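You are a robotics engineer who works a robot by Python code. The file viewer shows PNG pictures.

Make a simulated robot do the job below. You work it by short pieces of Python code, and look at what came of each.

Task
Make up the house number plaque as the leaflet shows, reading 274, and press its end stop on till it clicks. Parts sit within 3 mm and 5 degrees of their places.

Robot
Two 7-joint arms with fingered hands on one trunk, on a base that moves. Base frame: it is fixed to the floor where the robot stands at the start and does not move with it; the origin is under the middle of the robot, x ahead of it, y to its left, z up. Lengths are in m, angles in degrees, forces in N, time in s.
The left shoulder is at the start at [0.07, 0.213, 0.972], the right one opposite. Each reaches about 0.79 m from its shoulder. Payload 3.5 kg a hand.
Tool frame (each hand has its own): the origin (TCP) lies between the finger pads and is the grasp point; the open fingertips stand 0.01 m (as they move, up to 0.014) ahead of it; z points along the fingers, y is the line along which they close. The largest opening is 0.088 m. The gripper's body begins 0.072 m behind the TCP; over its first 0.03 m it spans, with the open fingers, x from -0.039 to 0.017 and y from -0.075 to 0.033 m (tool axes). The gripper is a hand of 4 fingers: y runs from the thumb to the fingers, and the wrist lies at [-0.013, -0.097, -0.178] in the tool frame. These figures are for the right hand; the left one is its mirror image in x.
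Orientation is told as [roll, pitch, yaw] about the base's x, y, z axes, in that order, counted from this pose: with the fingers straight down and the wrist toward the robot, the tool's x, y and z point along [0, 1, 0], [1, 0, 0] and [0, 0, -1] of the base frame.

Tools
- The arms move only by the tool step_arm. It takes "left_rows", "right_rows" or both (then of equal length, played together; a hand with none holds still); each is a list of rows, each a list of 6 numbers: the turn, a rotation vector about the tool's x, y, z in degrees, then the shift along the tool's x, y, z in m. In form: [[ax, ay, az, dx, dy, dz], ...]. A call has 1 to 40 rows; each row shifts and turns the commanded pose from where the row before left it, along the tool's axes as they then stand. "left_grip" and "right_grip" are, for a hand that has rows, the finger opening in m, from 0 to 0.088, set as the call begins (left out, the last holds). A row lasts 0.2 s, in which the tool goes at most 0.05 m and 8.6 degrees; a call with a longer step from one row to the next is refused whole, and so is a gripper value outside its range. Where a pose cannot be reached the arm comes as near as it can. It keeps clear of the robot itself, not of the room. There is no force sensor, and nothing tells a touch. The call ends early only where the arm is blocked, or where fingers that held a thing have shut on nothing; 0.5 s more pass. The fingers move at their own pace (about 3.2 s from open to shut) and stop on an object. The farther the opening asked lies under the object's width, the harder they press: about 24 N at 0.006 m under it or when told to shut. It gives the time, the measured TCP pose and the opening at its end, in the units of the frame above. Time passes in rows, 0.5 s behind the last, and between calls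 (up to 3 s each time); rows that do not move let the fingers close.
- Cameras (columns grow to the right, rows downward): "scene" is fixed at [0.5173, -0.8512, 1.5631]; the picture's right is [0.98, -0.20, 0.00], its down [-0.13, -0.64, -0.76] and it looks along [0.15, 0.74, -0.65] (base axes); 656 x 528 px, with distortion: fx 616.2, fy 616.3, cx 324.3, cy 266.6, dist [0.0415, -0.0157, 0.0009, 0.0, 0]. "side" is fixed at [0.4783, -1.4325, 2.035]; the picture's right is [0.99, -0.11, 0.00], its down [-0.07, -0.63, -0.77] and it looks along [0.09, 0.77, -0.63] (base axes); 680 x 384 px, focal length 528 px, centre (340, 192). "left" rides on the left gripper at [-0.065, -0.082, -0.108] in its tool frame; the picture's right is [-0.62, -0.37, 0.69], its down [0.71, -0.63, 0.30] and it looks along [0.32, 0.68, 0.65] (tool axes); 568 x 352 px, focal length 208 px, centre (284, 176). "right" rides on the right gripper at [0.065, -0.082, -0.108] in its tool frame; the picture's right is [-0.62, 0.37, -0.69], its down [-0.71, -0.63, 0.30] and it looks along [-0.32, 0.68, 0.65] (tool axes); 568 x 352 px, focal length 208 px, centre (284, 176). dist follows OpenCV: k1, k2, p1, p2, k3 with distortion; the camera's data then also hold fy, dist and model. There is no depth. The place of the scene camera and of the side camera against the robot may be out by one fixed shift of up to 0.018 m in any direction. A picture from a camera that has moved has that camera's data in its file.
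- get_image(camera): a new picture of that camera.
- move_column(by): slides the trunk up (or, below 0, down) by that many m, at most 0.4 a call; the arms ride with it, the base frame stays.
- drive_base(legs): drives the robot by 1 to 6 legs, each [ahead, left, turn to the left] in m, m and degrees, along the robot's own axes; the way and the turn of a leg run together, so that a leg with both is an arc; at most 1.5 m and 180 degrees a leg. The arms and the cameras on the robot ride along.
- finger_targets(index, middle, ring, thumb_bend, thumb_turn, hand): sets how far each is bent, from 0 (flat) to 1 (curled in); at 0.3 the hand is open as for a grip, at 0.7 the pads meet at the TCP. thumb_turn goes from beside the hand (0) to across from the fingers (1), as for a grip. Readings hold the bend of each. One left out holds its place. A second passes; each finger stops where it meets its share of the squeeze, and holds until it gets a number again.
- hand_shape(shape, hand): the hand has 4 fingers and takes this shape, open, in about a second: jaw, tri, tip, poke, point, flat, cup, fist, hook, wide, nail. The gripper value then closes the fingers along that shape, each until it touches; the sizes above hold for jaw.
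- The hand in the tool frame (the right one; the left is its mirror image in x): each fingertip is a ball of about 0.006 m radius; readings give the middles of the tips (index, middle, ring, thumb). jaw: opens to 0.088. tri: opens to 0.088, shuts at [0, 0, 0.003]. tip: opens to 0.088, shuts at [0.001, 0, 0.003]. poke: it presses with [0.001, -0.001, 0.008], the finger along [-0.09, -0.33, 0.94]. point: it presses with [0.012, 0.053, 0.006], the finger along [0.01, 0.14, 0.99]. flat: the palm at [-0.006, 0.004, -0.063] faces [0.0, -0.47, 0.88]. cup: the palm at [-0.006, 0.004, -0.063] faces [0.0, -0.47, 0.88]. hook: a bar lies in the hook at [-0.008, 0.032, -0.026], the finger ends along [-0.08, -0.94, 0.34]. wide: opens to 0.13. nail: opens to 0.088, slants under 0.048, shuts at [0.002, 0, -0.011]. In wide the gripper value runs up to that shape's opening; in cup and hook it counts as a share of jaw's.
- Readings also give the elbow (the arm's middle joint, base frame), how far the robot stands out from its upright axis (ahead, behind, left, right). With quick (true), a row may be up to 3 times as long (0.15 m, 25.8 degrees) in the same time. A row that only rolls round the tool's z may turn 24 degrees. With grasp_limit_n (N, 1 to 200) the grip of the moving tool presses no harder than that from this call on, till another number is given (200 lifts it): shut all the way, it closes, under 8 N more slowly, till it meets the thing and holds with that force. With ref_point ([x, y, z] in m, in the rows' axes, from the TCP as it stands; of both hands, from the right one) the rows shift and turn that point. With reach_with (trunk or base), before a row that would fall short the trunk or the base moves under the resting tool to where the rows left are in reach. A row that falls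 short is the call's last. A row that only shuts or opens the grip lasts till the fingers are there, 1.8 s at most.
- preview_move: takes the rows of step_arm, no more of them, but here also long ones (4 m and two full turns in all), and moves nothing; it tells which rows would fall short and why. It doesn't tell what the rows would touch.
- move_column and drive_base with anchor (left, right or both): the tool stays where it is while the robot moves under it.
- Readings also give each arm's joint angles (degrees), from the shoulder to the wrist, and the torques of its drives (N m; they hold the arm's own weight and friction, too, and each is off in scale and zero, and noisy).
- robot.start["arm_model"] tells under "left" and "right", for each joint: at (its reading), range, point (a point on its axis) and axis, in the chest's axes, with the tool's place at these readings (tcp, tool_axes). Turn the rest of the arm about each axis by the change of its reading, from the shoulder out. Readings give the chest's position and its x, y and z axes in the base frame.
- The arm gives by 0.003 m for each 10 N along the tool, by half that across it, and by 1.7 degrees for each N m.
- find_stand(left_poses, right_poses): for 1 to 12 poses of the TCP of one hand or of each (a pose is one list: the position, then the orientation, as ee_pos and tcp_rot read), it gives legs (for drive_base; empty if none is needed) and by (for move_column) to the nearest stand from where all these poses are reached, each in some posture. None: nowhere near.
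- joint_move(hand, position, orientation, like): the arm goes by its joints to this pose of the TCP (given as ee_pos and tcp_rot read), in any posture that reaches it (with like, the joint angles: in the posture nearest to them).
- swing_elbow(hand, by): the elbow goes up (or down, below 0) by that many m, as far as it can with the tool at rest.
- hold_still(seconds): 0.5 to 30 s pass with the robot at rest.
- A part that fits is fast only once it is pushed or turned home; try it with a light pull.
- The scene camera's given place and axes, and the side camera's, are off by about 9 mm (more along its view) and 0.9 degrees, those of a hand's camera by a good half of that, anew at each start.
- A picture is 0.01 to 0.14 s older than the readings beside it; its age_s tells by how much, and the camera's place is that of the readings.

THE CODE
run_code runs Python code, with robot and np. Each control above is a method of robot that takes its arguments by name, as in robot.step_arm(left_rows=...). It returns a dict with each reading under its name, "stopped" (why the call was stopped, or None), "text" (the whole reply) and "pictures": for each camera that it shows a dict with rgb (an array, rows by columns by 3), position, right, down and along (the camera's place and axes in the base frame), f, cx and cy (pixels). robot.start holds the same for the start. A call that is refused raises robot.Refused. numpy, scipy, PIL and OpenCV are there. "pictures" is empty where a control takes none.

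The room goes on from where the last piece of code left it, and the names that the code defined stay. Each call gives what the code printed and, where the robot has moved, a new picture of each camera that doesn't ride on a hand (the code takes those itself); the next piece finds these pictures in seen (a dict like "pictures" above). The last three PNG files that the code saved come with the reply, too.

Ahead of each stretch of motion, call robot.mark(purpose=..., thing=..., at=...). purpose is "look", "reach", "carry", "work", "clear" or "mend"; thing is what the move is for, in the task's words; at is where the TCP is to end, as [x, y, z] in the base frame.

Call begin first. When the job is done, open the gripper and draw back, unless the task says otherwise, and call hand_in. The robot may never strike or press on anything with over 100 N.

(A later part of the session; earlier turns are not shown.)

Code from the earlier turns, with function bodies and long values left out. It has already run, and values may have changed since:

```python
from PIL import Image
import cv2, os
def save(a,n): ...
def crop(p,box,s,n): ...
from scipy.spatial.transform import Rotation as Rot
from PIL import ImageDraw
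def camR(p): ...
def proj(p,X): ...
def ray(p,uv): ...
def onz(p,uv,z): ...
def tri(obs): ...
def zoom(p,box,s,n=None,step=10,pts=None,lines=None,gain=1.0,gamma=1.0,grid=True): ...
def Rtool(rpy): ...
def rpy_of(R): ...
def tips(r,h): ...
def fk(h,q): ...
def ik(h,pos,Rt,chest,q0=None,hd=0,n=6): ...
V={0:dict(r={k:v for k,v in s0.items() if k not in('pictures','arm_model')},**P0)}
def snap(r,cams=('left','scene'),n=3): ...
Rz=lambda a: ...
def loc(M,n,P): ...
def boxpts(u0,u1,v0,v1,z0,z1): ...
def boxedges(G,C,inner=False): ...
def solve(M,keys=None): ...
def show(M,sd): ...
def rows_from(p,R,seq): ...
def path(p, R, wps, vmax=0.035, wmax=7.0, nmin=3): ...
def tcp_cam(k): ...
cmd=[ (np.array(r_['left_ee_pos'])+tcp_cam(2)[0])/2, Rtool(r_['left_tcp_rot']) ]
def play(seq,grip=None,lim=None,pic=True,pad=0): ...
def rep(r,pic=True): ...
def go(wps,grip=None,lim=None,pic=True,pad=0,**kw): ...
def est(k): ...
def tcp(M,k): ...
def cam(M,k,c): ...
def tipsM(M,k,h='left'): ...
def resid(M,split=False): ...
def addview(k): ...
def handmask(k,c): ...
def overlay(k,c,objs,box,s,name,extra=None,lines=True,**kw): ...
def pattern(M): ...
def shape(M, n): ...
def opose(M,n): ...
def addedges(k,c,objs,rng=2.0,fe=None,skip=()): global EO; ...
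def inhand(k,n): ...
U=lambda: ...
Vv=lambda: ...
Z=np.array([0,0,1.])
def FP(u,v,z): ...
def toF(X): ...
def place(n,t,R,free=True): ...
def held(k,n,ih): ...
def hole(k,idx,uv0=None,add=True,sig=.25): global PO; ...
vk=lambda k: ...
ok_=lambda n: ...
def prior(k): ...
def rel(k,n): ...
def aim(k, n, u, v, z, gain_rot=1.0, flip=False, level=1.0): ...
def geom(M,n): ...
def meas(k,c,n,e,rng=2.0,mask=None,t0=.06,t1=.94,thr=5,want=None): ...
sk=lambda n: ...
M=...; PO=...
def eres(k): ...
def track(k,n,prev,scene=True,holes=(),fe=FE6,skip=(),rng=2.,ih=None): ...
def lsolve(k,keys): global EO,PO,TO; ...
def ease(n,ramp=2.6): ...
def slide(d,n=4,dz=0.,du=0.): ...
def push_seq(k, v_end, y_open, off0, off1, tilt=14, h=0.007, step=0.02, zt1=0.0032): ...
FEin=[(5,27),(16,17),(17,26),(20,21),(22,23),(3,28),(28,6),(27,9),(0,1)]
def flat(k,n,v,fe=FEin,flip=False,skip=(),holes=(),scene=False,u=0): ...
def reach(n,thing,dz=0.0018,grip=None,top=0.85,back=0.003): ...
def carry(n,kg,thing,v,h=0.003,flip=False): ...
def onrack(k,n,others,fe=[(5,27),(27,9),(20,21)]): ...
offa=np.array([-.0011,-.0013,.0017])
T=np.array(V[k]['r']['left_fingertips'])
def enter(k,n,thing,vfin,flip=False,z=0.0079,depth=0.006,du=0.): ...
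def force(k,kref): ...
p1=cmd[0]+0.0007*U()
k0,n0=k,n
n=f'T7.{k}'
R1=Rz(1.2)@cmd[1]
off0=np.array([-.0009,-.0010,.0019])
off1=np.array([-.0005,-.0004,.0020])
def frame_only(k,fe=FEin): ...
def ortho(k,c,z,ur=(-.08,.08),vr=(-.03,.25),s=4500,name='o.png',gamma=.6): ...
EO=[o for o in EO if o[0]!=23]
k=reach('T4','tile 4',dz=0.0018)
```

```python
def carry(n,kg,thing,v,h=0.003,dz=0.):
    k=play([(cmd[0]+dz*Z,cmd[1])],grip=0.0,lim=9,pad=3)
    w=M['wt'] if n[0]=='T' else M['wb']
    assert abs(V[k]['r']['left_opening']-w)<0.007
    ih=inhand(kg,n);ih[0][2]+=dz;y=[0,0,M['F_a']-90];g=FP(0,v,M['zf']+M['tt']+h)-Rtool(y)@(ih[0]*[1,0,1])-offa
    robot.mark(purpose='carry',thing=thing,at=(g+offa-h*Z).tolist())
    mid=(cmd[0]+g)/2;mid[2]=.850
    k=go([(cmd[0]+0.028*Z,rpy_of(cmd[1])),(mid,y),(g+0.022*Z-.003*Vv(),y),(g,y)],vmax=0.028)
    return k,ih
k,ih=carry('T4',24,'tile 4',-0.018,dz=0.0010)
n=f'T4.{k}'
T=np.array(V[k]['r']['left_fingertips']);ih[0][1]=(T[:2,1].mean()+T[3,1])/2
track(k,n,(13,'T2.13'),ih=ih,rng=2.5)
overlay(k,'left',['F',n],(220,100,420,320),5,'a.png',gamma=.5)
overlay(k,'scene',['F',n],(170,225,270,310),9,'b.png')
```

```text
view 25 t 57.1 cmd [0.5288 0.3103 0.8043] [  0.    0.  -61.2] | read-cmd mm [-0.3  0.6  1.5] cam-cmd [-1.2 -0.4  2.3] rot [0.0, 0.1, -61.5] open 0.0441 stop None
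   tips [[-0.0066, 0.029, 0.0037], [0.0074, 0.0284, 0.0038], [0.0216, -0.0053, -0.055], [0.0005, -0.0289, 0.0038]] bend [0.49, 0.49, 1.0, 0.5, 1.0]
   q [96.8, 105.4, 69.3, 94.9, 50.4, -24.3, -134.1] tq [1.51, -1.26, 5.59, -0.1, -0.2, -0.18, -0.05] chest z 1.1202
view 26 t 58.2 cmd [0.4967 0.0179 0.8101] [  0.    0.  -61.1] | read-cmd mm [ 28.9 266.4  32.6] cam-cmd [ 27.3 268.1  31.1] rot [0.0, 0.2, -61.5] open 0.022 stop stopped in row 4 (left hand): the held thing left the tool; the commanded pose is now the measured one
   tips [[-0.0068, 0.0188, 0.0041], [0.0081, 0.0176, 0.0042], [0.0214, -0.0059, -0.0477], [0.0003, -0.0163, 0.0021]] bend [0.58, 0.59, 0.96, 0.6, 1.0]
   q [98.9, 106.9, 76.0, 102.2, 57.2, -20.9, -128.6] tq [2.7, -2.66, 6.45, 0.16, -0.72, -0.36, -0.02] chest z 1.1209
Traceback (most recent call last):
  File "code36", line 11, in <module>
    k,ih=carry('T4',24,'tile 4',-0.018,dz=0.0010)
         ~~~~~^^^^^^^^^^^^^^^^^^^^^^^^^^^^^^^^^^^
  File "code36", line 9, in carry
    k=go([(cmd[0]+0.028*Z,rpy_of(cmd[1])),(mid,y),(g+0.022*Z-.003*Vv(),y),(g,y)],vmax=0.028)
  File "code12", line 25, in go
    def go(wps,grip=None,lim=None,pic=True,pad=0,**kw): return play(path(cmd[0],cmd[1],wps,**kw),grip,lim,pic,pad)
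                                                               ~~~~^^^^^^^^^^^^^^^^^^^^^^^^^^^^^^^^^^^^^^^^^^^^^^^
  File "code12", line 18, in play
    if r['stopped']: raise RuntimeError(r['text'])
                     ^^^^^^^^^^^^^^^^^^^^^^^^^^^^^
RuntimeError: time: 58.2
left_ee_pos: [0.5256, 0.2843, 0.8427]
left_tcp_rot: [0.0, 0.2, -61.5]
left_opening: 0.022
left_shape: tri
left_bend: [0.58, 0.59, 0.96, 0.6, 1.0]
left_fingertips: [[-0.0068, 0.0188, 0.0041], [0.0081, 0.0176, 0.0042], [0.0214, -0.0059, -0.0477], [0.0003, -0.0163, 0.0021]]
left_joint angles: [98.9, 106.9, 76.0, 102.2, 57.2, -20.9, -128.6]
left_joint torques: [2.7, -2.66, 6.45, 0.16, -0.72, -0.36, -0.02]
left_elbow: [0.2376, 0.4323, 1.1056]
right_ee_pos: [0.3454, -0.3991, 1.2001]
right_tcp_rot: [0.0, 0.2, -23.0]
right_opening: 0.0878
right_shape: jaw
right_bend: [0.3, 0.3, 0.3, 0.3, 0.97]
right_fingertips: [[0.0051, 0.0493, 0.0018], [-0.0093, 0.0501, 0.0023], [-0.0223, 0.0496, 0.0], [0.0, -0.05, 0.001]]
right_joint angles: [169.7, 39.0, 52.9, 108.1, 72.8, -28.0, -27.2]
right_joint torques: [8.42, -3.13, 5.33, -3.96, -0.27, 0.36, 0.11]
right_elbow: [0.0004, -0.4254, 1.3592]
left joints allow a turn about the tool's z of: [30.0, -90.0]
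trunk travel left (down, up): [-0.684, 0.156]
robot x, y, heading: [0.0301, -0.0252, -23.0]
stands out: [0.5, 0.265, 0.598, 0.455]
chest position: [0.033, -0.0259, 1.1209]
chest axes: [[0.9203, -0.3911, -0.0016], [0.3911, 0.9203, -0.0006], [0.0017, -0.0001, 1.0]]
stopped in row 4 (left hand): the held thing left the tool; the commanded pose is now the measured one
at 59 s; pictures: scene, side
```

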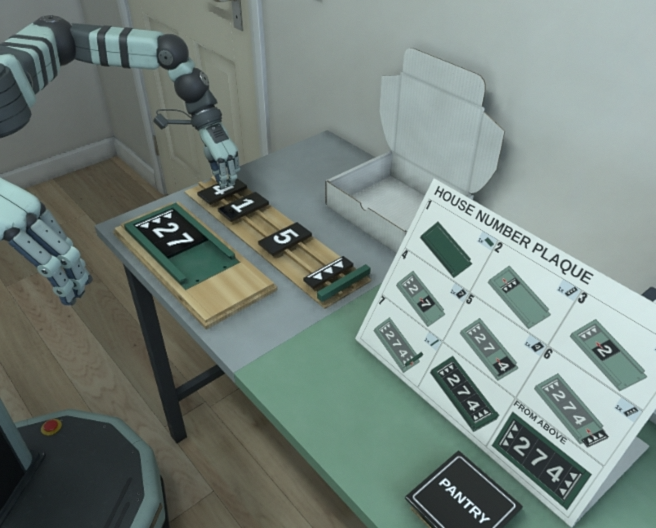

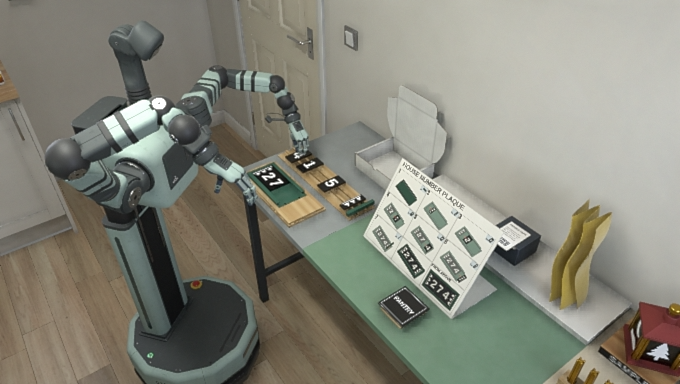

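```python
onrack(25,'T1',['T5'],fe=[(5,27),(27,9),(10,11)]);print('grip was',inhand(25,'T4')[0]*1e3)
k=26;addview(k)
for it in range(3):
    addedges(k,'left',['T1','T5','F'],fe=[(5,27),(27,9),(10,11)],rng=2.5);lsolve(k,vk(k))
print(tcp(M,k)[0],est(k)[0],rpy_of(tcp(M,k)[1]))
cmd[0],cmd[1]=tcp(M,k);V[k]['cmd']=(cmd[0].copy(),cmd[1].copy())
place('T4b',*opose(M,'T4'),free=False)
for it in range(3):
    addedges(k,'left',['T4b'],rng=3);addedges(k,'scene',['T4b']);lsolve(k,ok_('T4b'))
print([(M['T4b'+s]-M['T4'+s]) for s in('_x','_y','_a')]);eres(k)
overlay(k,'left',['F','T5','T4b','T1'],(200,60,480,330),4,'a.png',gamma=.5)
overlay(25,'left',['F','T5','T4','T1'],(200,60,480,330),4,'b.png',gamma=.5)
```

```text
in hand [-0.52 72.5   1.9 ] true-cmd [-0.42 -1.57  0.23]
[('l', 'T1', (0, 1), -0.37), ('l', 'T1', (0, 2), 0.76), ('l', 'T1', (1, 5), -0.31), ('l', 'T1', (2, 6), -0.35), ('l', 'T5', (0, 2), -0.76), ('l', 'T5', (1, 5), 0.25), ('l', 'T5', (2, 6), -0.19), ('l', 'T5', (5, 7), -0.0), ('l', 'F', (5, 27), -0.3), ('l', 'F', (27, 9), -0.26), ('l', 'F', (10, 11), 0.18)]
grip was [-0.4597 -1.0084  1.8292]
[0.5256 0.2835 0.8397] [0.5248 0.2852 0.8419] [  0.0873  -0.0494 -61.2683]
[np.float64(0.0038388639145136016), np.float64(-0.004693036236001202), np.float64(-0.44277120793657687)]
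[('l', 'T1', (0, 2), 1.37), ('l', 'T1', (1, 5), -0.21), ('l', 'T1', (2, 6), -0.01), ('l', 'T5', (0, 2), -0.57), ('l', 'T5', (1, 5), -0.04), ('l', 'T5', (2, 6), -0.19), ('l', 'F', (5, 27), -0.18), ('l', 'F', (27, 9), -0.45), ('l', 'F', (10, 11), 0.06), ('l', 'T4b', (0, 2), 1.31), ('l', 'T4b', (5, 7), -2.17), ('s', 'T4b', (0, 2), -0.41), ('s', 'T4b', (0, 4), -0.05), ('s', 'T4b', (3, 7), 0.2), ('s', 'T4b', (5, 7), -0.51)]
at 59 s; pictures: a.png, b.png
```

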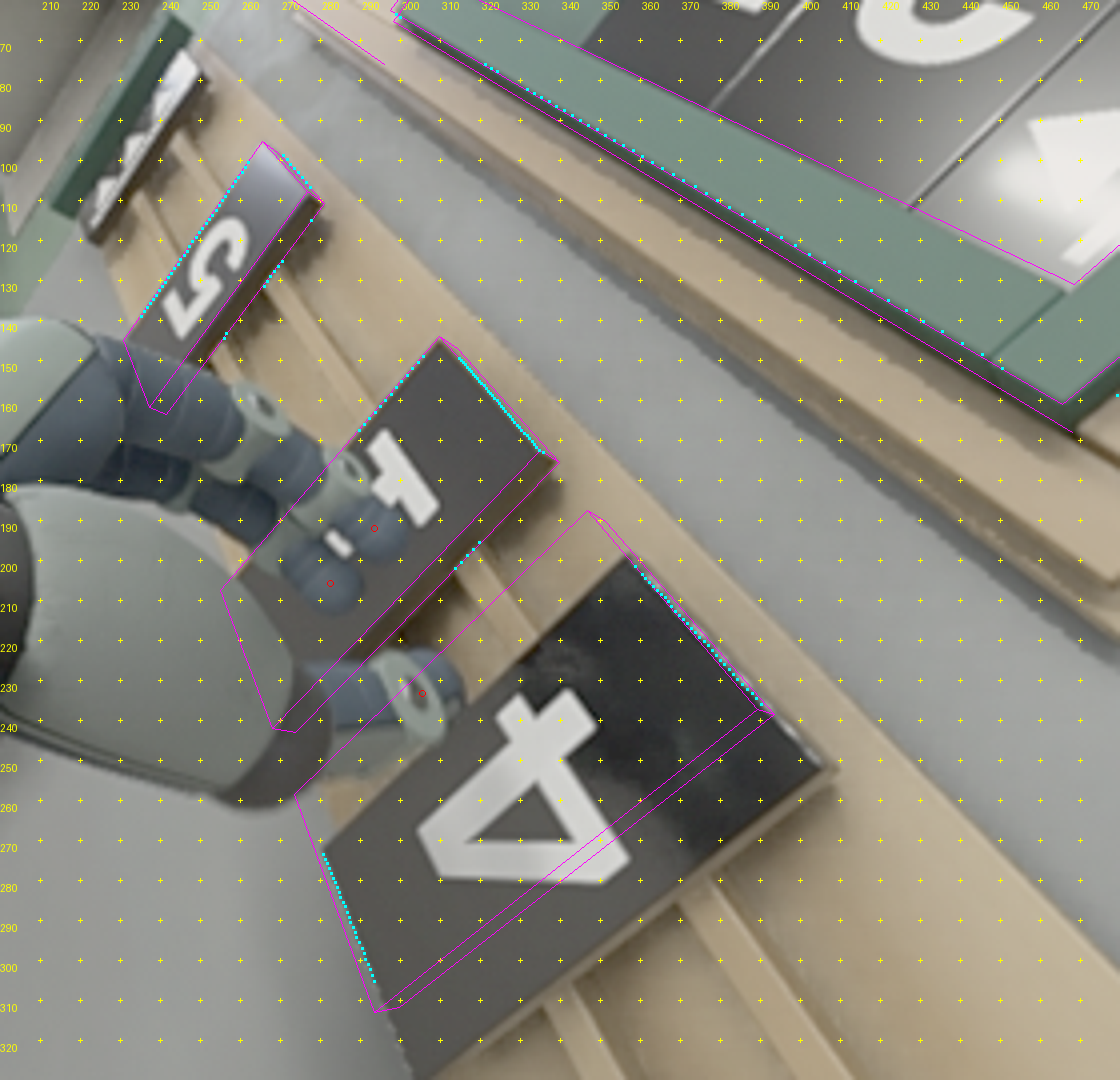

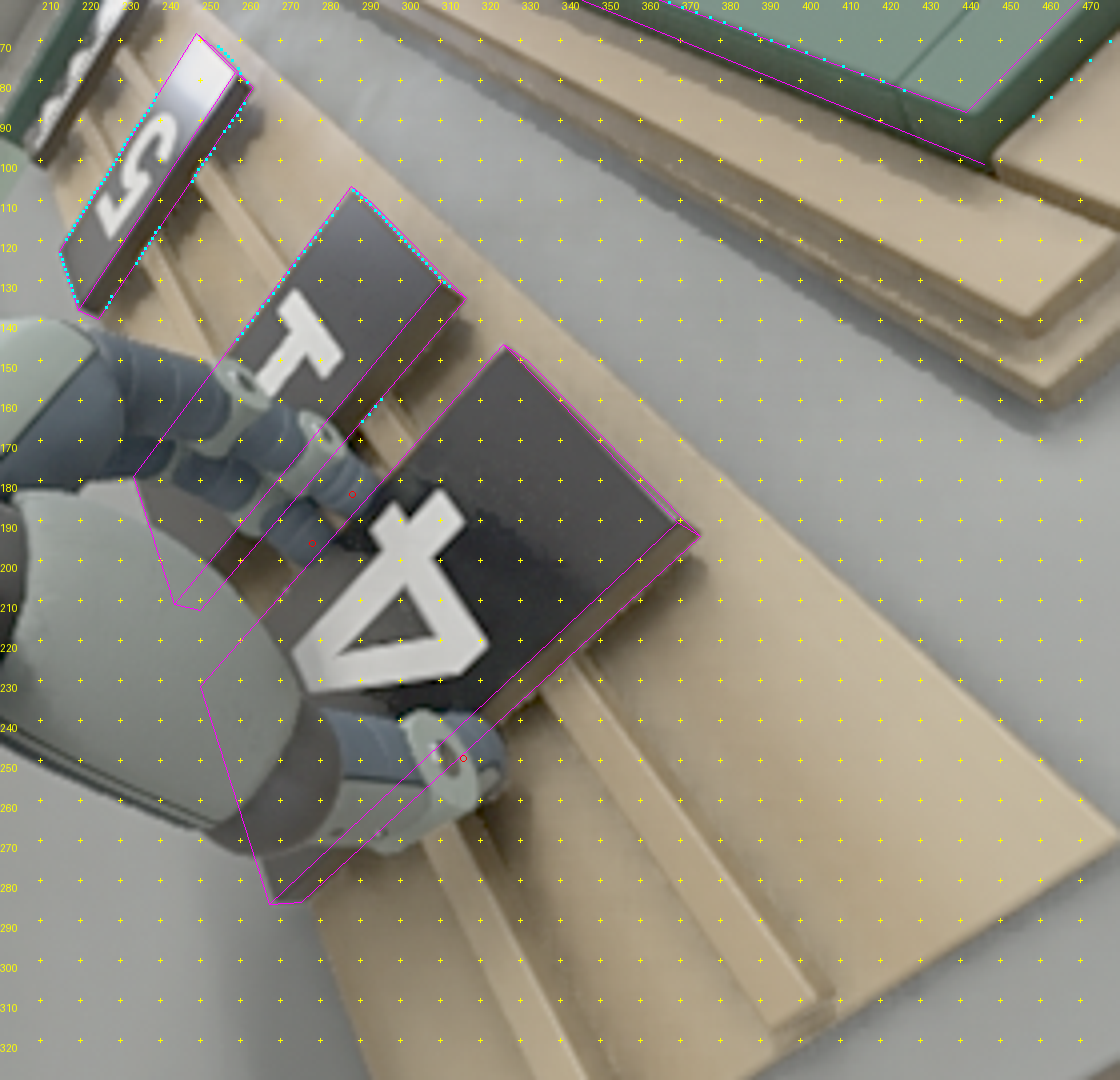

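```python
EO=[o for o in EO if o[2]!='T4b'];place('T4b',*opose(M,'T4'),free=False)
PO+=[(26,'left','T4b',1,np.array((356,196.8)),.5),(26,'left','T4b',3,np.array((406,249.3)),.7),(26,'left','T4b',2,np.array((409.8,250)),.5),(26,'left','T4b',5,np.array((280.5,270.3)),.5)]
lsolve(26,ok_('T4b'));print([(M['T4b'+s]-M['T4'+s]) for s in('_x','_y','_a')])
t_=opose(M,'T4b')[0];g=np.r_[t_[:2],cmd[0][2]-0.0368];y=[0,0,M['T4b_a']-90]
robot.mark(purpose='mend',thing='tile 4',at=g.tolist())
seq=path(cmd[0],cmd[1],[(g+0.018*Z,y),(g,y)],vmax=0.009);print(len(seq))
k=play(seq,grip=0.061)
onrack(k,'T4b',['T1','T5'],fe=[(5,27),(27,9),(10,11)]);print(tcp(M,k)[0],tcp(M,24)[0],est(k)[0])
overlay(k,'left',['F','T5','T4b','T1'],(200,60,480,330),4,'a.png',gamma=.5)
```

```text
[np.float64(-0.003992058098578499), np.float64(0.0050198772559706395), np.float64(1.011396964105547)]
9
view 27 t 61.0 cmd [0.5235 0.3144 0.8029] [  0.    0.  -60.2] | read-cmd mm [-1.9  0.6  1.9] cam-cmd [-1.   2.   1.8] rot [-0.1, 0.0, -60.6] open 0.0636 stop None
   tips [[-0.0071, 0.0363, 0.0037], [0.0071, 0.0364, 0.0042], [0.0209, -0.006, -0.0469], [0.0003, -0.0375, 0.0029]] bend [0.42, 0.43, 0.95, 0.41, 0.99]
   q [97.2, 106.8, 69.1, 95.3, 50.7, -24.1, -134.1] tq [1.92, -2.64, 6.34, 0.14, -0.6, -0.41, -0.05] chest z 1.121
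in hand [1.29 1.27 0.25] true-cmd [-1.75  0.45 -0.01]
[('l', 'T4b', (0, 1), -0.61), ('l', 'T4b', (0, 2), 0.26), ('l', 'T4b', (2, 6), 1.06), ('l', 'T1', (0, 1), -0.15), ('l', 'T1', (0, 2), 0.38), ('l', 'T1', (1, 5), -0.91), ('l', 'T1', (2, 6), -1.07), ('l', 'T5', (0, 2), -0.19), ('l', 'T5', (1, 5), 0.21), ('l', 'T5', (2, 6), -0.38), ('l', 'T5', (5, 7), 0.41), ('l', 'F', (5, 27), -0.15), ('l', 'F', (27, 9), -0.95), ('l', 'F', (10, 11), -0.12)]
[0.5217 0.3148 0.8029] [0.5274 0.3099 0.8035] [0.522  0.3157 0.8048]
at 61 s; pictures: scene, side, a.png
```

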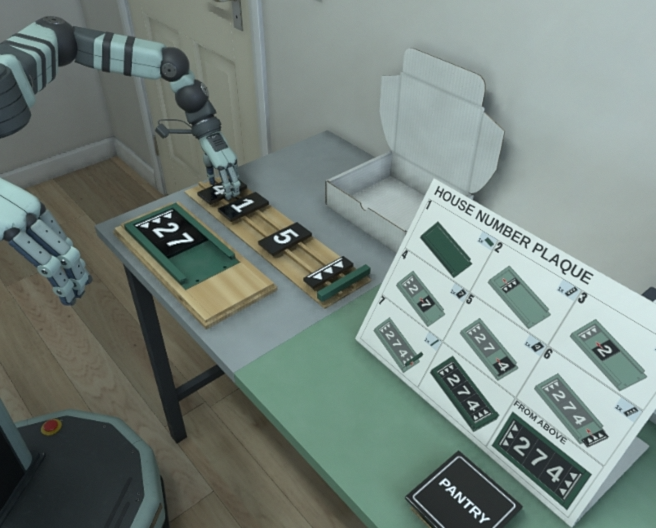

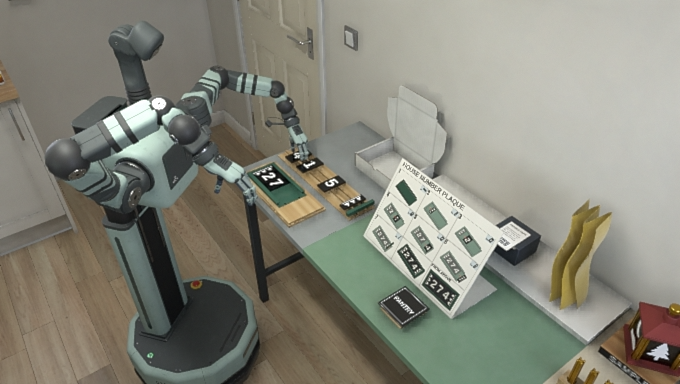

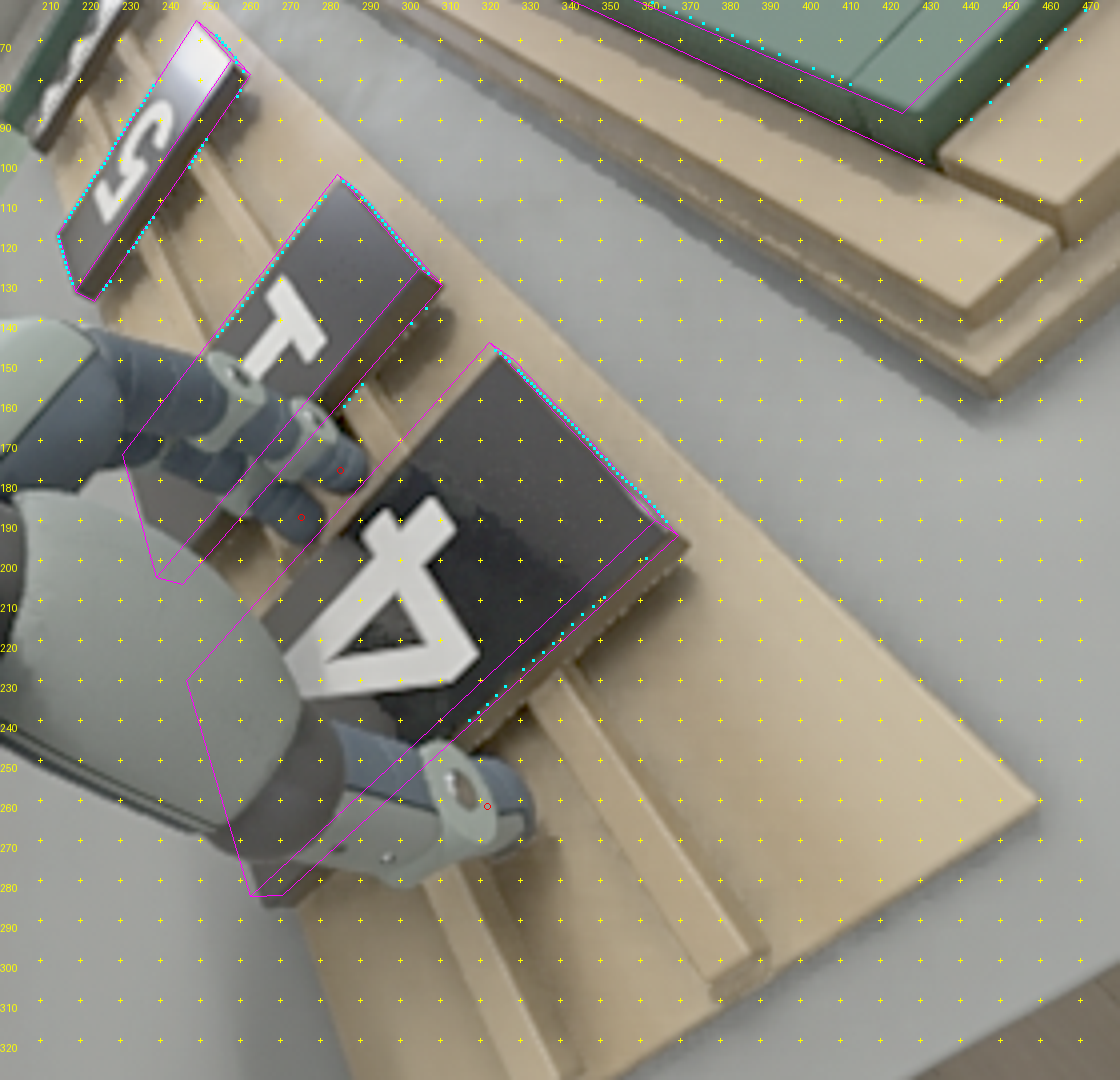

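```python
EO=[o for o in EO if o[0] not in(24,25,26,27)];PO=[o for o in PO if o[0]!=26]
k=play([(cmd[0]-0.0003*Z+0.0005*U(),cmd[1])],grip=0.0,lim=9,pad=3)
print(force(k,[27]),force(25,[24]),force(18,[17]),force(12,[11]))
ims=[zoom(V[j]['left'],(255,150,345,280),5,gamma=.5,grid=False) for j in(12,25,k)]
save(np.hstack([np.array(i) for i in ims]),'a.png')
```

```text
view 28 t 63.8 cmd [0.5239 0.3146 0.8026] [  0.    0.  -60.2] | read-cmd mm [-2.3  0.5  2.1] cam-cmd [-1.5  1.9  2. ] rot [-0.1, 0.0, -60.6] open 0.0443 stop None
   tips [[-0.0073, 0.0263, 0.0026], [0.0071, 0.0264, 0.0035], [0.0211, -0.0064, -0.0518], [0.0, -0.0312, 0.0037]] bend [0.51, 0.51, 1.0, 0.48, 1.0]
   q [97.2, 106.8, 69.1, 95.2, 50.7, -24.1, -134.2] tq [2.46, -2.29, 6.62, 0.19, -0.58, -0.27, 0.0] chest z 1.121
[-0.2 -0.8 -1.1] [ 0.2 -0.6  2.6] [ 0.2 -0.5 -1. ] [ 0.5 -0.5 -1.3]
at 64 s; pictures: scene, side, a.png
```

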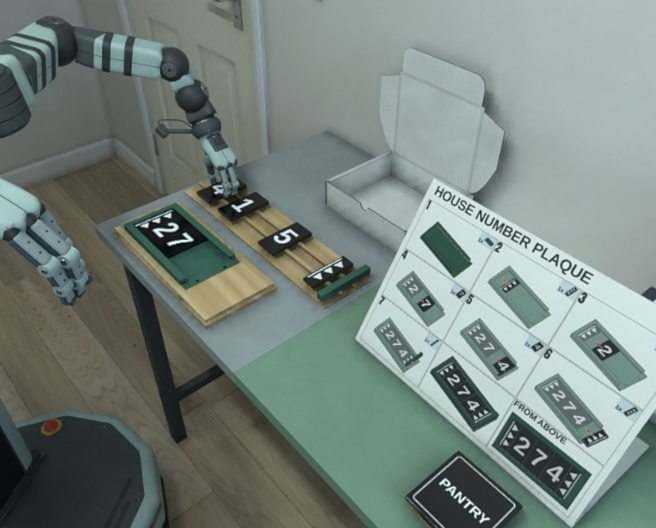

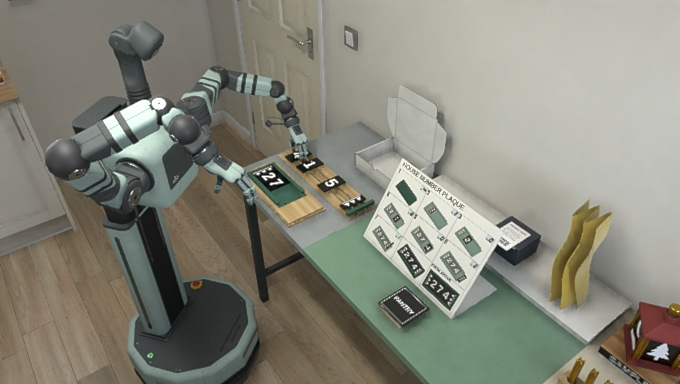

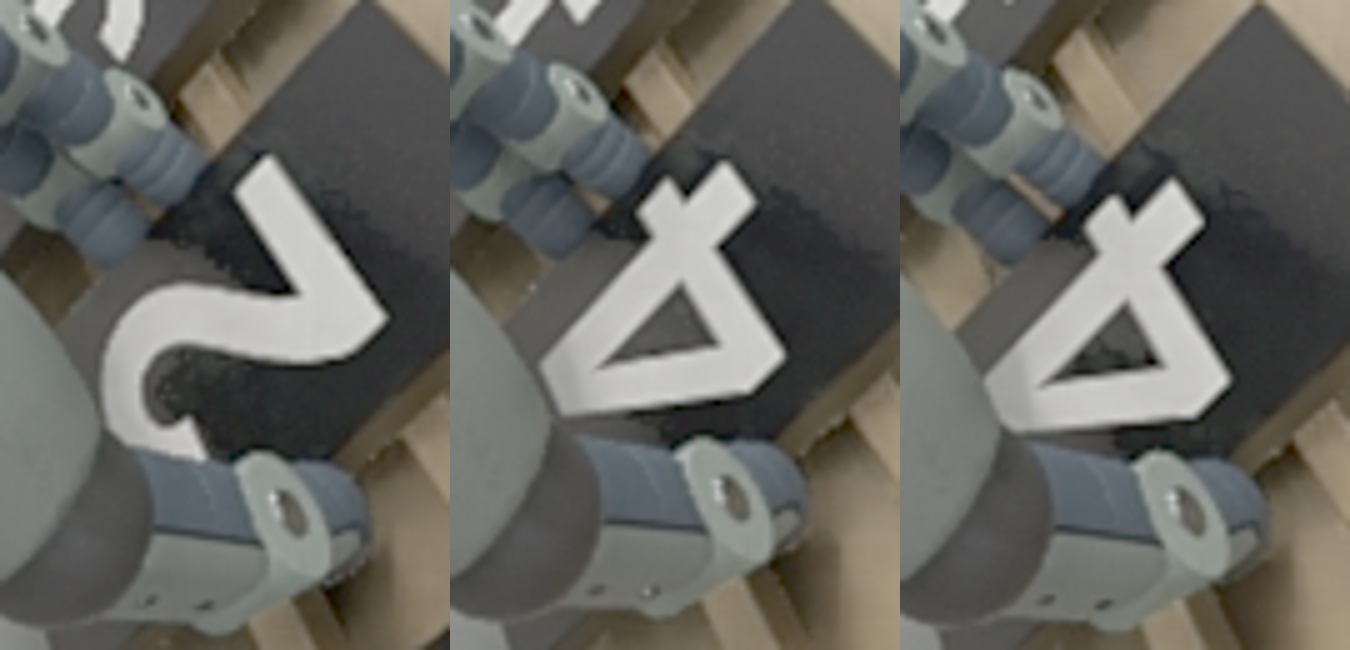

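```python
y=[0,0,M['F_a']-90];offa=np.array([-.0014,-.0005,.0018]);ih=(np.array([.0005,-.0025,.001]),inhand(13,'T2.13')[1])
g=FP(0,-0.017,M['zf']+M['tt']+.0035)-Rtool(y)@ih[0]-offa
robot.mark(purpose='carry',thing='tile 4',at=(g+offa-.0035*Z).tolist())
def lift_then(wps,vmax=0.028,wmax=7.):
    pre=[(cmd[0]+d*Z,cmd[1]) for d in(.002,)]
    return pre+path(pre[-1][0],cmd[1],wps,vmax=vmax,wmax=wmax)
mid=(cmd[0]+g)/2;mid[2]=.845
k=play(lift_then([(cmd[0]+0.028*Z,rpy_of(cmd[1])),(mid,y),(g+0.022*Z-.003*Vv(),y),(g,y)],vmax=0.026))
n=f'T4.{k}'
track(k,n,(19,'T7.19'),ih=(ih[0],Rtool(y).T@Rz(M['F_a'])),rng=2.5)
overlay(k,'left',['F',n],(220,100,420,320),5,'a.png',gamma=.5)
overlay(k,'scene',['F',n],(170,225,270,310),9,'b.png')
```

```text
view 29 t 67.5 cmd [0.4971 0.0155 0.8096] [  0.    0.  -61.1] | read-cmd mm [-0.3  0.2  2.6] cam-cmd [-1.1  1.3  2.5] rot [-0.3, 0.2, -61.3] open 0.0434 stop None
   tips [[-0.0073, 0.0263, 0.0026], [0.0068, 0.0267, 0.0026], [0.0218, -0.0027, -0.0561], [0.0003, -0.032, 0.0013]] bend [0.52, 0.51, 1.0, 0.5, 1.0]
   q [95.8, 73.0, 63.6, 127.0, 34.5, 16.8, -85.7] tq [8.58, -0.92, 5.97, 1.29, -1.05, 0.06, -0.03] chest z 1.1209
T4.29 top centre in frame mm [  1.5  -14.89  10.46] rpy [-0.41  1.43 -0.24] | in hand [ 1.27 -3.44  2.26] | true-cmd [-1.32  0.87  2.02] [-0.29  0.32 -0.21]
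  tips [[-7.2, -44.6, 10.0], [6.9, -45.0, 9.9], [0.6, 13.7, 11.6]]
[('l', 'T4.29', (0, 1), 0.42), ('l', 'T4.29', (0, 2), 0.43), ('l', 'T4.29', (1, 5), 0.04), ('l', 'T4.29', (2, 6), -0.05), ('l', 'T4.29', (5, 7), -0.11), ('l', 'F', (5, 27), 0.04), ('l', 'F', (4, 5), -0.02), ('l', 'F', (16, 17), 0.13), ('l', 'F', (18, 19), -0.01), ('l', 'F', (20, 21), 0.07), ('l', 'F', (22, 23), 0.11), ('l', 'F', (24, 25), 0.04), ('l', 'F', (3, 28), -0.29), ('s', 'T4.29', (0, 2), -0.2), ('s', 'T4.29', (0, 4), 0.06), ('s', 'T4.29', (3, 7), -0.18), ('s', 'T4.29', (5, 7), 0.05)]
at 68 s; pictures: scene, side, a.png, b.png
```

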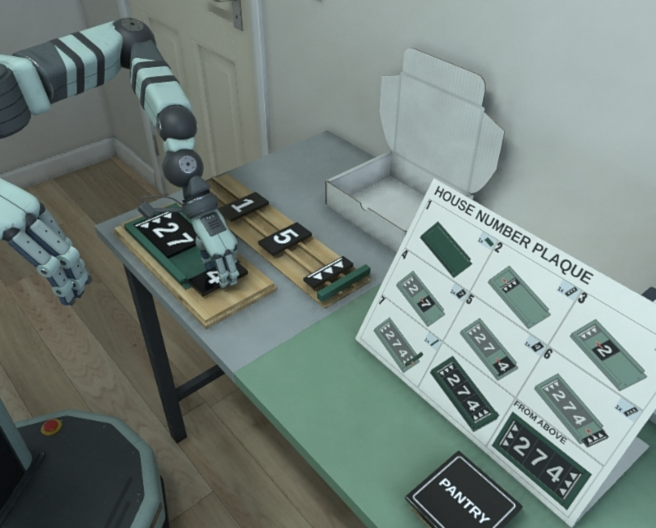

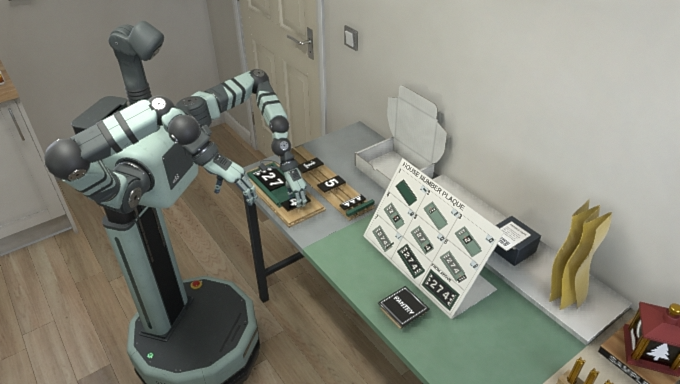

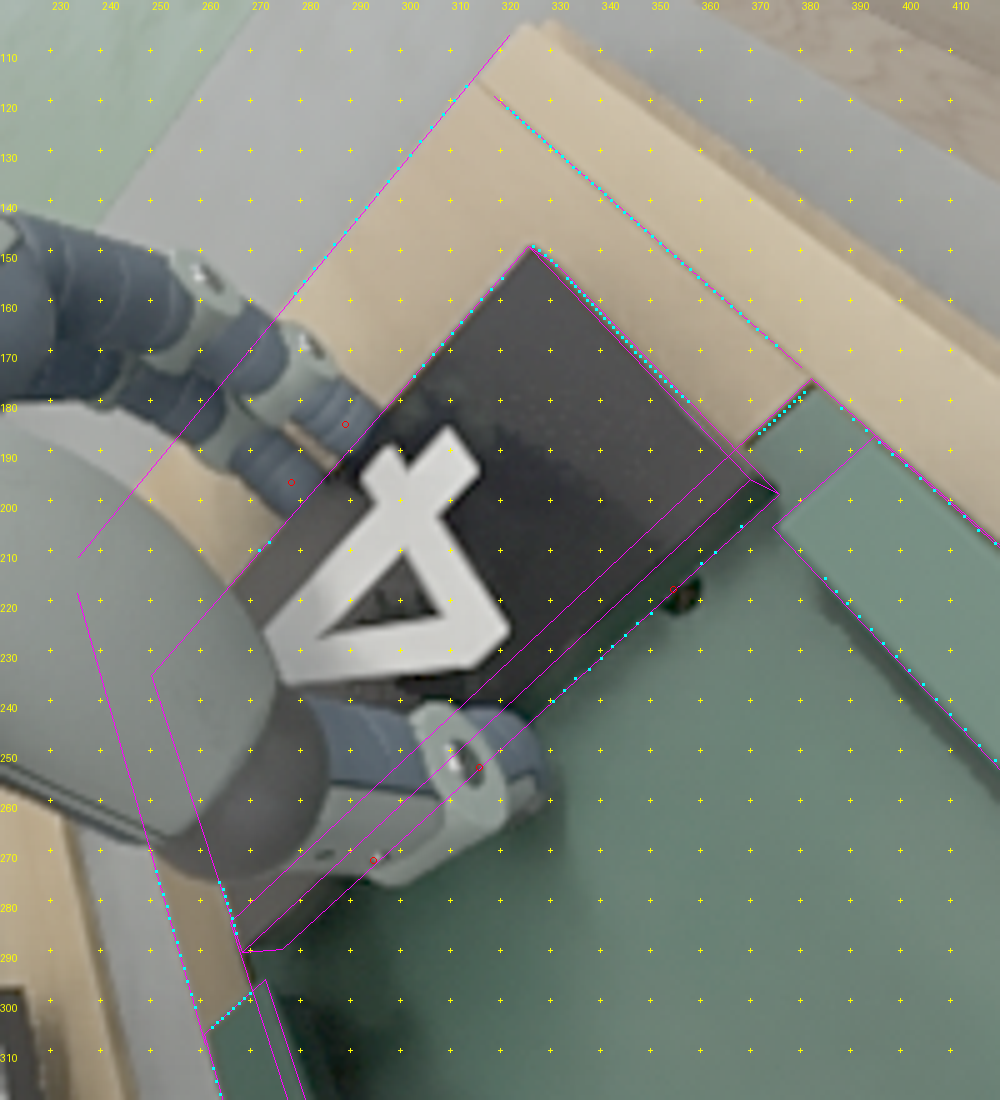

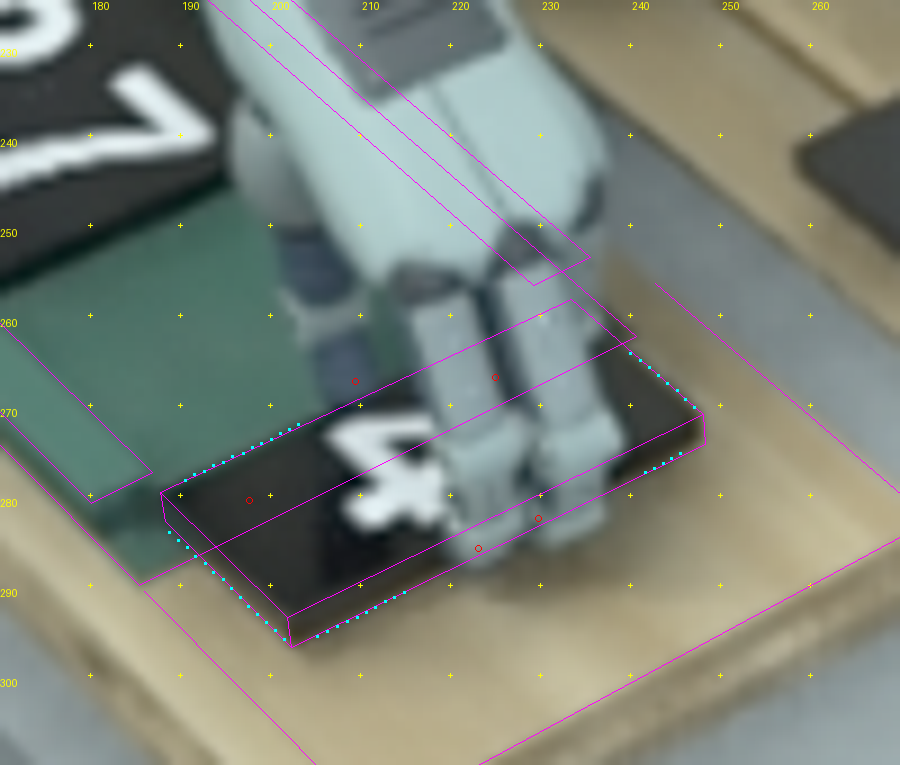

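```python
k0,n0=k,n
k=enter(k0,n0,'tile 4',0.073,du=0.0003,depth=0.007);n=f'T4.{k}'
track(k,n,(k0,n0));print(force(k,[k0]));print((toF(geom(M,n))[[3,7]]*1e3).round(1))
overlay(k,'left',['F',n],(220,100,420,320),5,'a.png',gamma=.5)
```

```text
view 30 t 69.1 cmd [0.4897 0.0264 0.807 ] [  1.    0.3 -60.9] | read-cmd mm [-2.1  0.3  1.9] cam-cmd [-1.6  0.8  3. ] rot [0.6, 0.6, -61.3] open 0.0435 stop None
   tips [[-0.0079, 0.0256, 0.0034], [0.0068, 0.0267, 0.0026], [0.0218, -0.0027, -0.0561], [0.0003, -0.032, 0.0013]] bend [0.52, 0.51, 1.0, 0.5, 1.0]
   q [95.8, 75.2, 62.8, 129.1, 34.7, 18.4, -87.2] tq [7.23, -0.92, 5.12, 1.4, -0.67, -0.02, -0.04] chest z 1.1209
T4.30 top centre in frame mm [-0.76 -2.31  8.45] rpy [-0.31 -0.01 -1.01] | in hand [ 1.07 -3.07  2.31] | true-cmd [-2.02  0.31  2.61] [-0.33  0.41 -0.43]
  tips [[-9.8, -30.9, 6.9], [4.9, -32.1, 7.9], [-1.4, 26.6, 9.8]]
[('l', 'T4.30', (0, 1), 0.01), ('l', 'T4.30', (1, 5), 0.1), ('l', 'T4.30', (2, 6), -0.1), ('l', 'T4.30', (5, 7), 0.04), ('l', 'F', (5, 27), -0.15), ('l', 'F', (4, 5), 0.0), ('l', 'F', (16, 17), 0.23), ('l', 'F', (18, 19), -0.07), ('l', 'F', (20, 21), 0.19), ('l', 'F', (22, 23), 0.18), ('l', 'F', (24, 25), 0.04), ('l', 'F', (3, 28), -0.28), ('s', 'T4.30', (0, 2), -0.02), ('s', 'T4.30', (0, 4), 0.13), ('s', 'T4.30', (3, 7), -0.0), ('s', 'T4.30', (5, 7), -0.04)]
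[ 0.5 -0.1  2.8]
[[-49.8  23.    8.3]
 [ 49.2  21.3   8.3]]
at 69 s; pictures: scene, side, a.png
```

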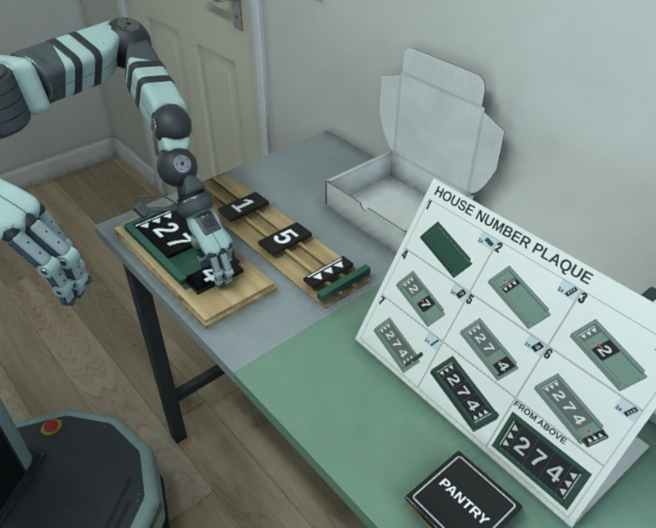

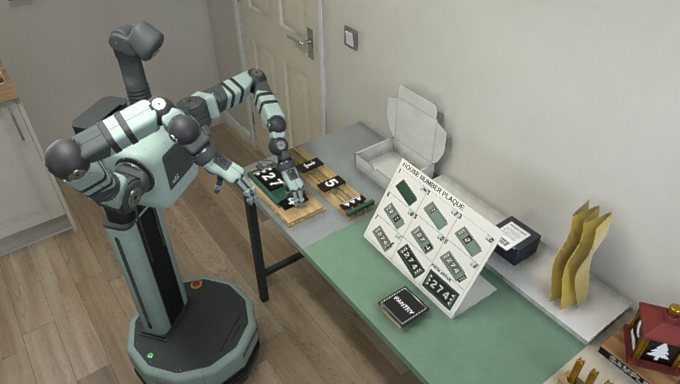

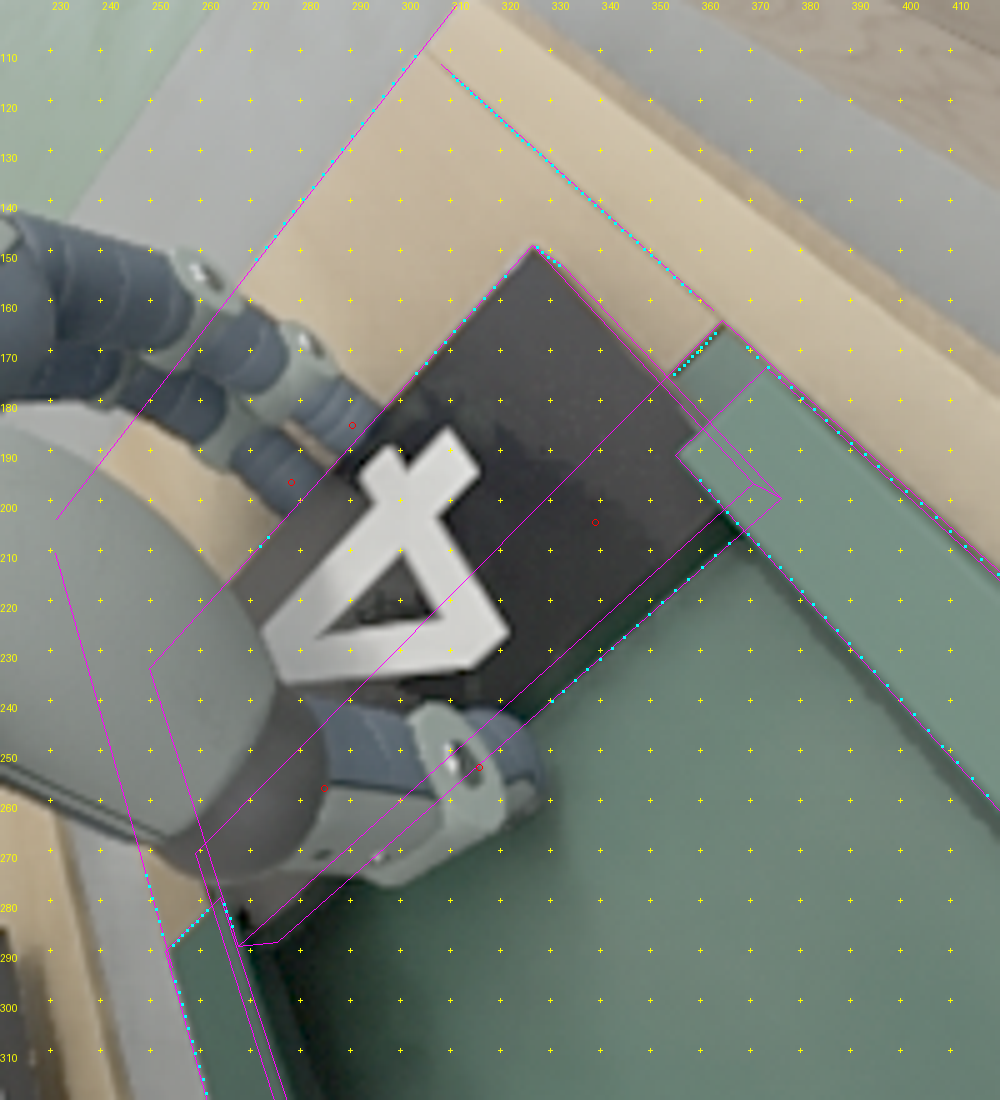

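```python
R1=Rz(0.7)@cmd[1]
k=play([(p,R1) for p,_ in slide(0.020,n=3,dz=0.0002,du=0.0006)],pic=False)
off0=np.array([-.0015,.0004,.0021]);off1=np.array([-.0013,.0008,.0022])
k=play(push_seq(k,0.0432,0.0368,off0,off1,h=0.0072),grip=0.061)
frame_only(k);ortho(k,'left',0.008);print(force(k,[29]))
```

```text
view 31 t 70.0 cmd [0.4806 0.0442 0.8072] [  1.    0.3 -60.2] | read-cmd mm [-2.6 -0.4  2. ] cam-cmd [-1.8  0.5  3.1] rot [0.7, 0.5, -60.4] open 0.0435 stop None
   tips [[-0.0079, 0.0256, 0.0034], [0.0068, 0.0267, 0.0026], [0.0218, -0.0027, -0.0561], [0.0003, -0.032, 0.0013]] bend [0.52, 0.51, 1.0, 0.49, 1.0]
   q [96.2, 80.0, 62.1, 131.6, 35.0, 18.5, -89.0] tq [7.39, -1.19, 5.65, 1.23, -0.74, -0.08, -0.02] chest z 1.1209
view 32 t 72.1 cmd [0.4503 0.0999 0.8159] [ -0.   14.  -61.1] | read-cmd mm [-1.6 -0.   1.6] cam-cmd [-1.4  0.   3.3] rot [0.0, 14.3, -61.2] open 0.0612 stop None
   tips [[-0.0083, 0.0363, 0.0028], [0.0071, 0.0362, 0.0039], [0.022, -0.0044, -0.0469], [-0.0001, -0.037, 0.0016]] bend [0.42, 0.42, 0.96, 0.42, 0.99]
   q [104.1, 82.2, 63.5, 134.5, 57.0, 11.9, -80.8] tq [5.7, -1.83, 4.78, 0.88, -0.13, -0.05, -0.07] chest z 1.1209
tips [[-8.4, 43.5, 8.1], [7.0, 43.9, 7.0], [-0.3, 114.2, 27.4]] true-cmd [-1.35  0.6   2.75]
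[('l', 'F', (16, 17), 0.25), ('l', 'F', (17, 26), -0.03), ('l', 'F', (20, 21), 0.09), ('l', 'F', (22, 23), 0.16), ('l', 'F', (3, 28), -0.52), ('l', 'F', (28, 6), 0.08), ('l', 'F', (27, 9), -0.04), ('l', 'F', (0, 1), -0.02)]
[ 0.1 -1.7  5.5]
at 72 s; pictures: scene, side, o.png
```

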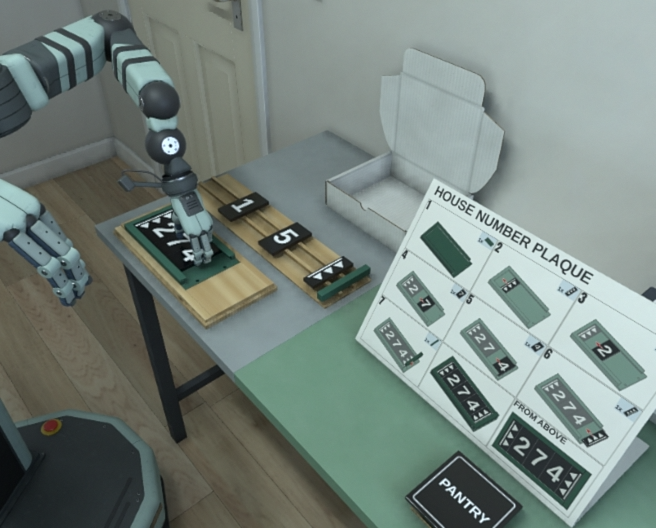

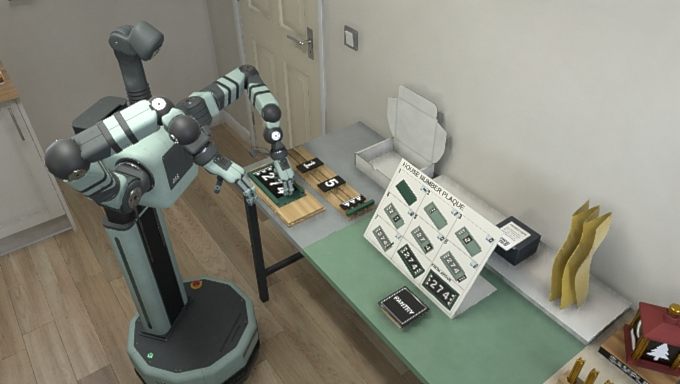

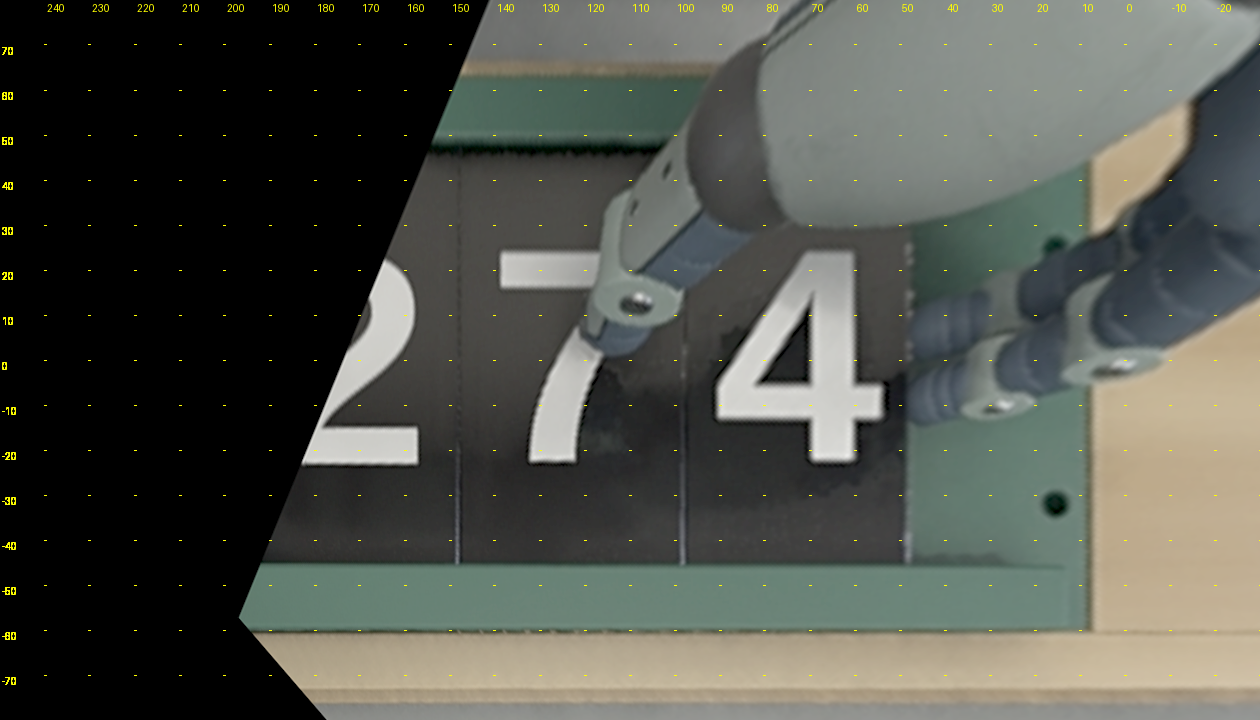

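```python
EO=[o for o in EO if o[0]!=32]
tB=opose(M,'B')[0];gA=FP(0,-0.012,0.812)
test=[(tB+.04*Z,Rtool([0,0,-61])),(tB+.002*Z,Rtool([0,0,-61])),(tB+.04*Z,Rtool([0,0,-61]))]
for f in np.linspace(0,1,13)[1:]:
    p=tB+(gA-tB)*f;p[2]=.845;test.append((p,Rtool([0,0,-61+180*f])))
test+=[(gA,Rtool([0,0,119])),(FP(0,.04,.815),Rot.from_rotvec(np.radians(18)*U()).as_matrix()@Rtool([0,0,119]))]
pv=robot.preview_move(left_rows=rows_from(cmd[0],cmd[1],test));print(pv['text'])
assert 'every row is in reach' in pv['text']
offr=np.array([-.0021,.0003,.0017])
k=reach('B','second border tile',dz=0.0012,grip=0.041)
onrack(k,'B',['T5','S'],fe=[(20,21)])
print(est(k)[0])
overlay(k,'left',['F','T5','B','S'],(200,60,480,330),4.5,'a.png',gamma=.5)
zoom(V[k]['left'],(220,100,400,290),6,'b.png',gamma=.5,grid=False)
```

```text
every row is in reach
left fingertips at the last pose, as now bent (base frame): [[0.456, 0.104, 0.826], [0.442, 0.097, 0.826], [0.457, 0.041, 0.86], [0.483, 0.038, 0.804]]
view 33 t 75.6 cmd [ 0.7012 -0.0001  0.8022] [  0.    0.  -61.3] | read-cmd mm [-1.7 -1.1  7.5] cam-cmd [-0.1 -0.2  7.4] rot [0.2, -0.7, -61.4] open 0.0414 stop None
   tips [[-0.007, 0.027, 0.0033], [0.0069, 0.0252, 0.0033], [0.0212, -0.0057, -0.0458], [0.0005, -0.0271, 0.0026]] bend [0.51, 0.53, 0.95, 0.51, 1.0]
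   q [89.7, 48.7, 70.7, 70.8, 33.9, -13.9, -98.5] tq [9.22, -1.26, 3.25, -0.16, 0.27, 0.21, -0.04] chest z 1.1212
in hand [-0.46 -2.06  6.36] true-cmd [-0.78 -1.24  6.88]
[('l', 'B', (0, 1), 0.01), ('l', 'B', (0, 2), 0.54), ('l', 'B', (1, 5), -0.06), ('l', 'B', (2, 6), 0.52), ('l', 'B', (8, 9), -0.05), ('l', 'B', (9, 10), -0.07), ('l', 'B', (10, 8), 0.21), ('l', 'B', (11, 12), -0.24), ('l', 'B', (12, 13), 0.03), ('l', 'B', (13, 11), 0.17), ('l', 'B', (17, 18), -0.35), ('l', 'B', (19, 20), -0.02), ('l', 'S', (0, 1), 0.77), ('l', 'S', (0, 2), -0.44), ('l', 'S', (1, 5), -0.04), ('l', 'S', (2, 6), 0.25), ('l', 'F', (20, 21), 0.14)]
[ 0.7003 -0.0007  0.8097]
at 76 s; pictures: scene, side, a.png, b.png
```

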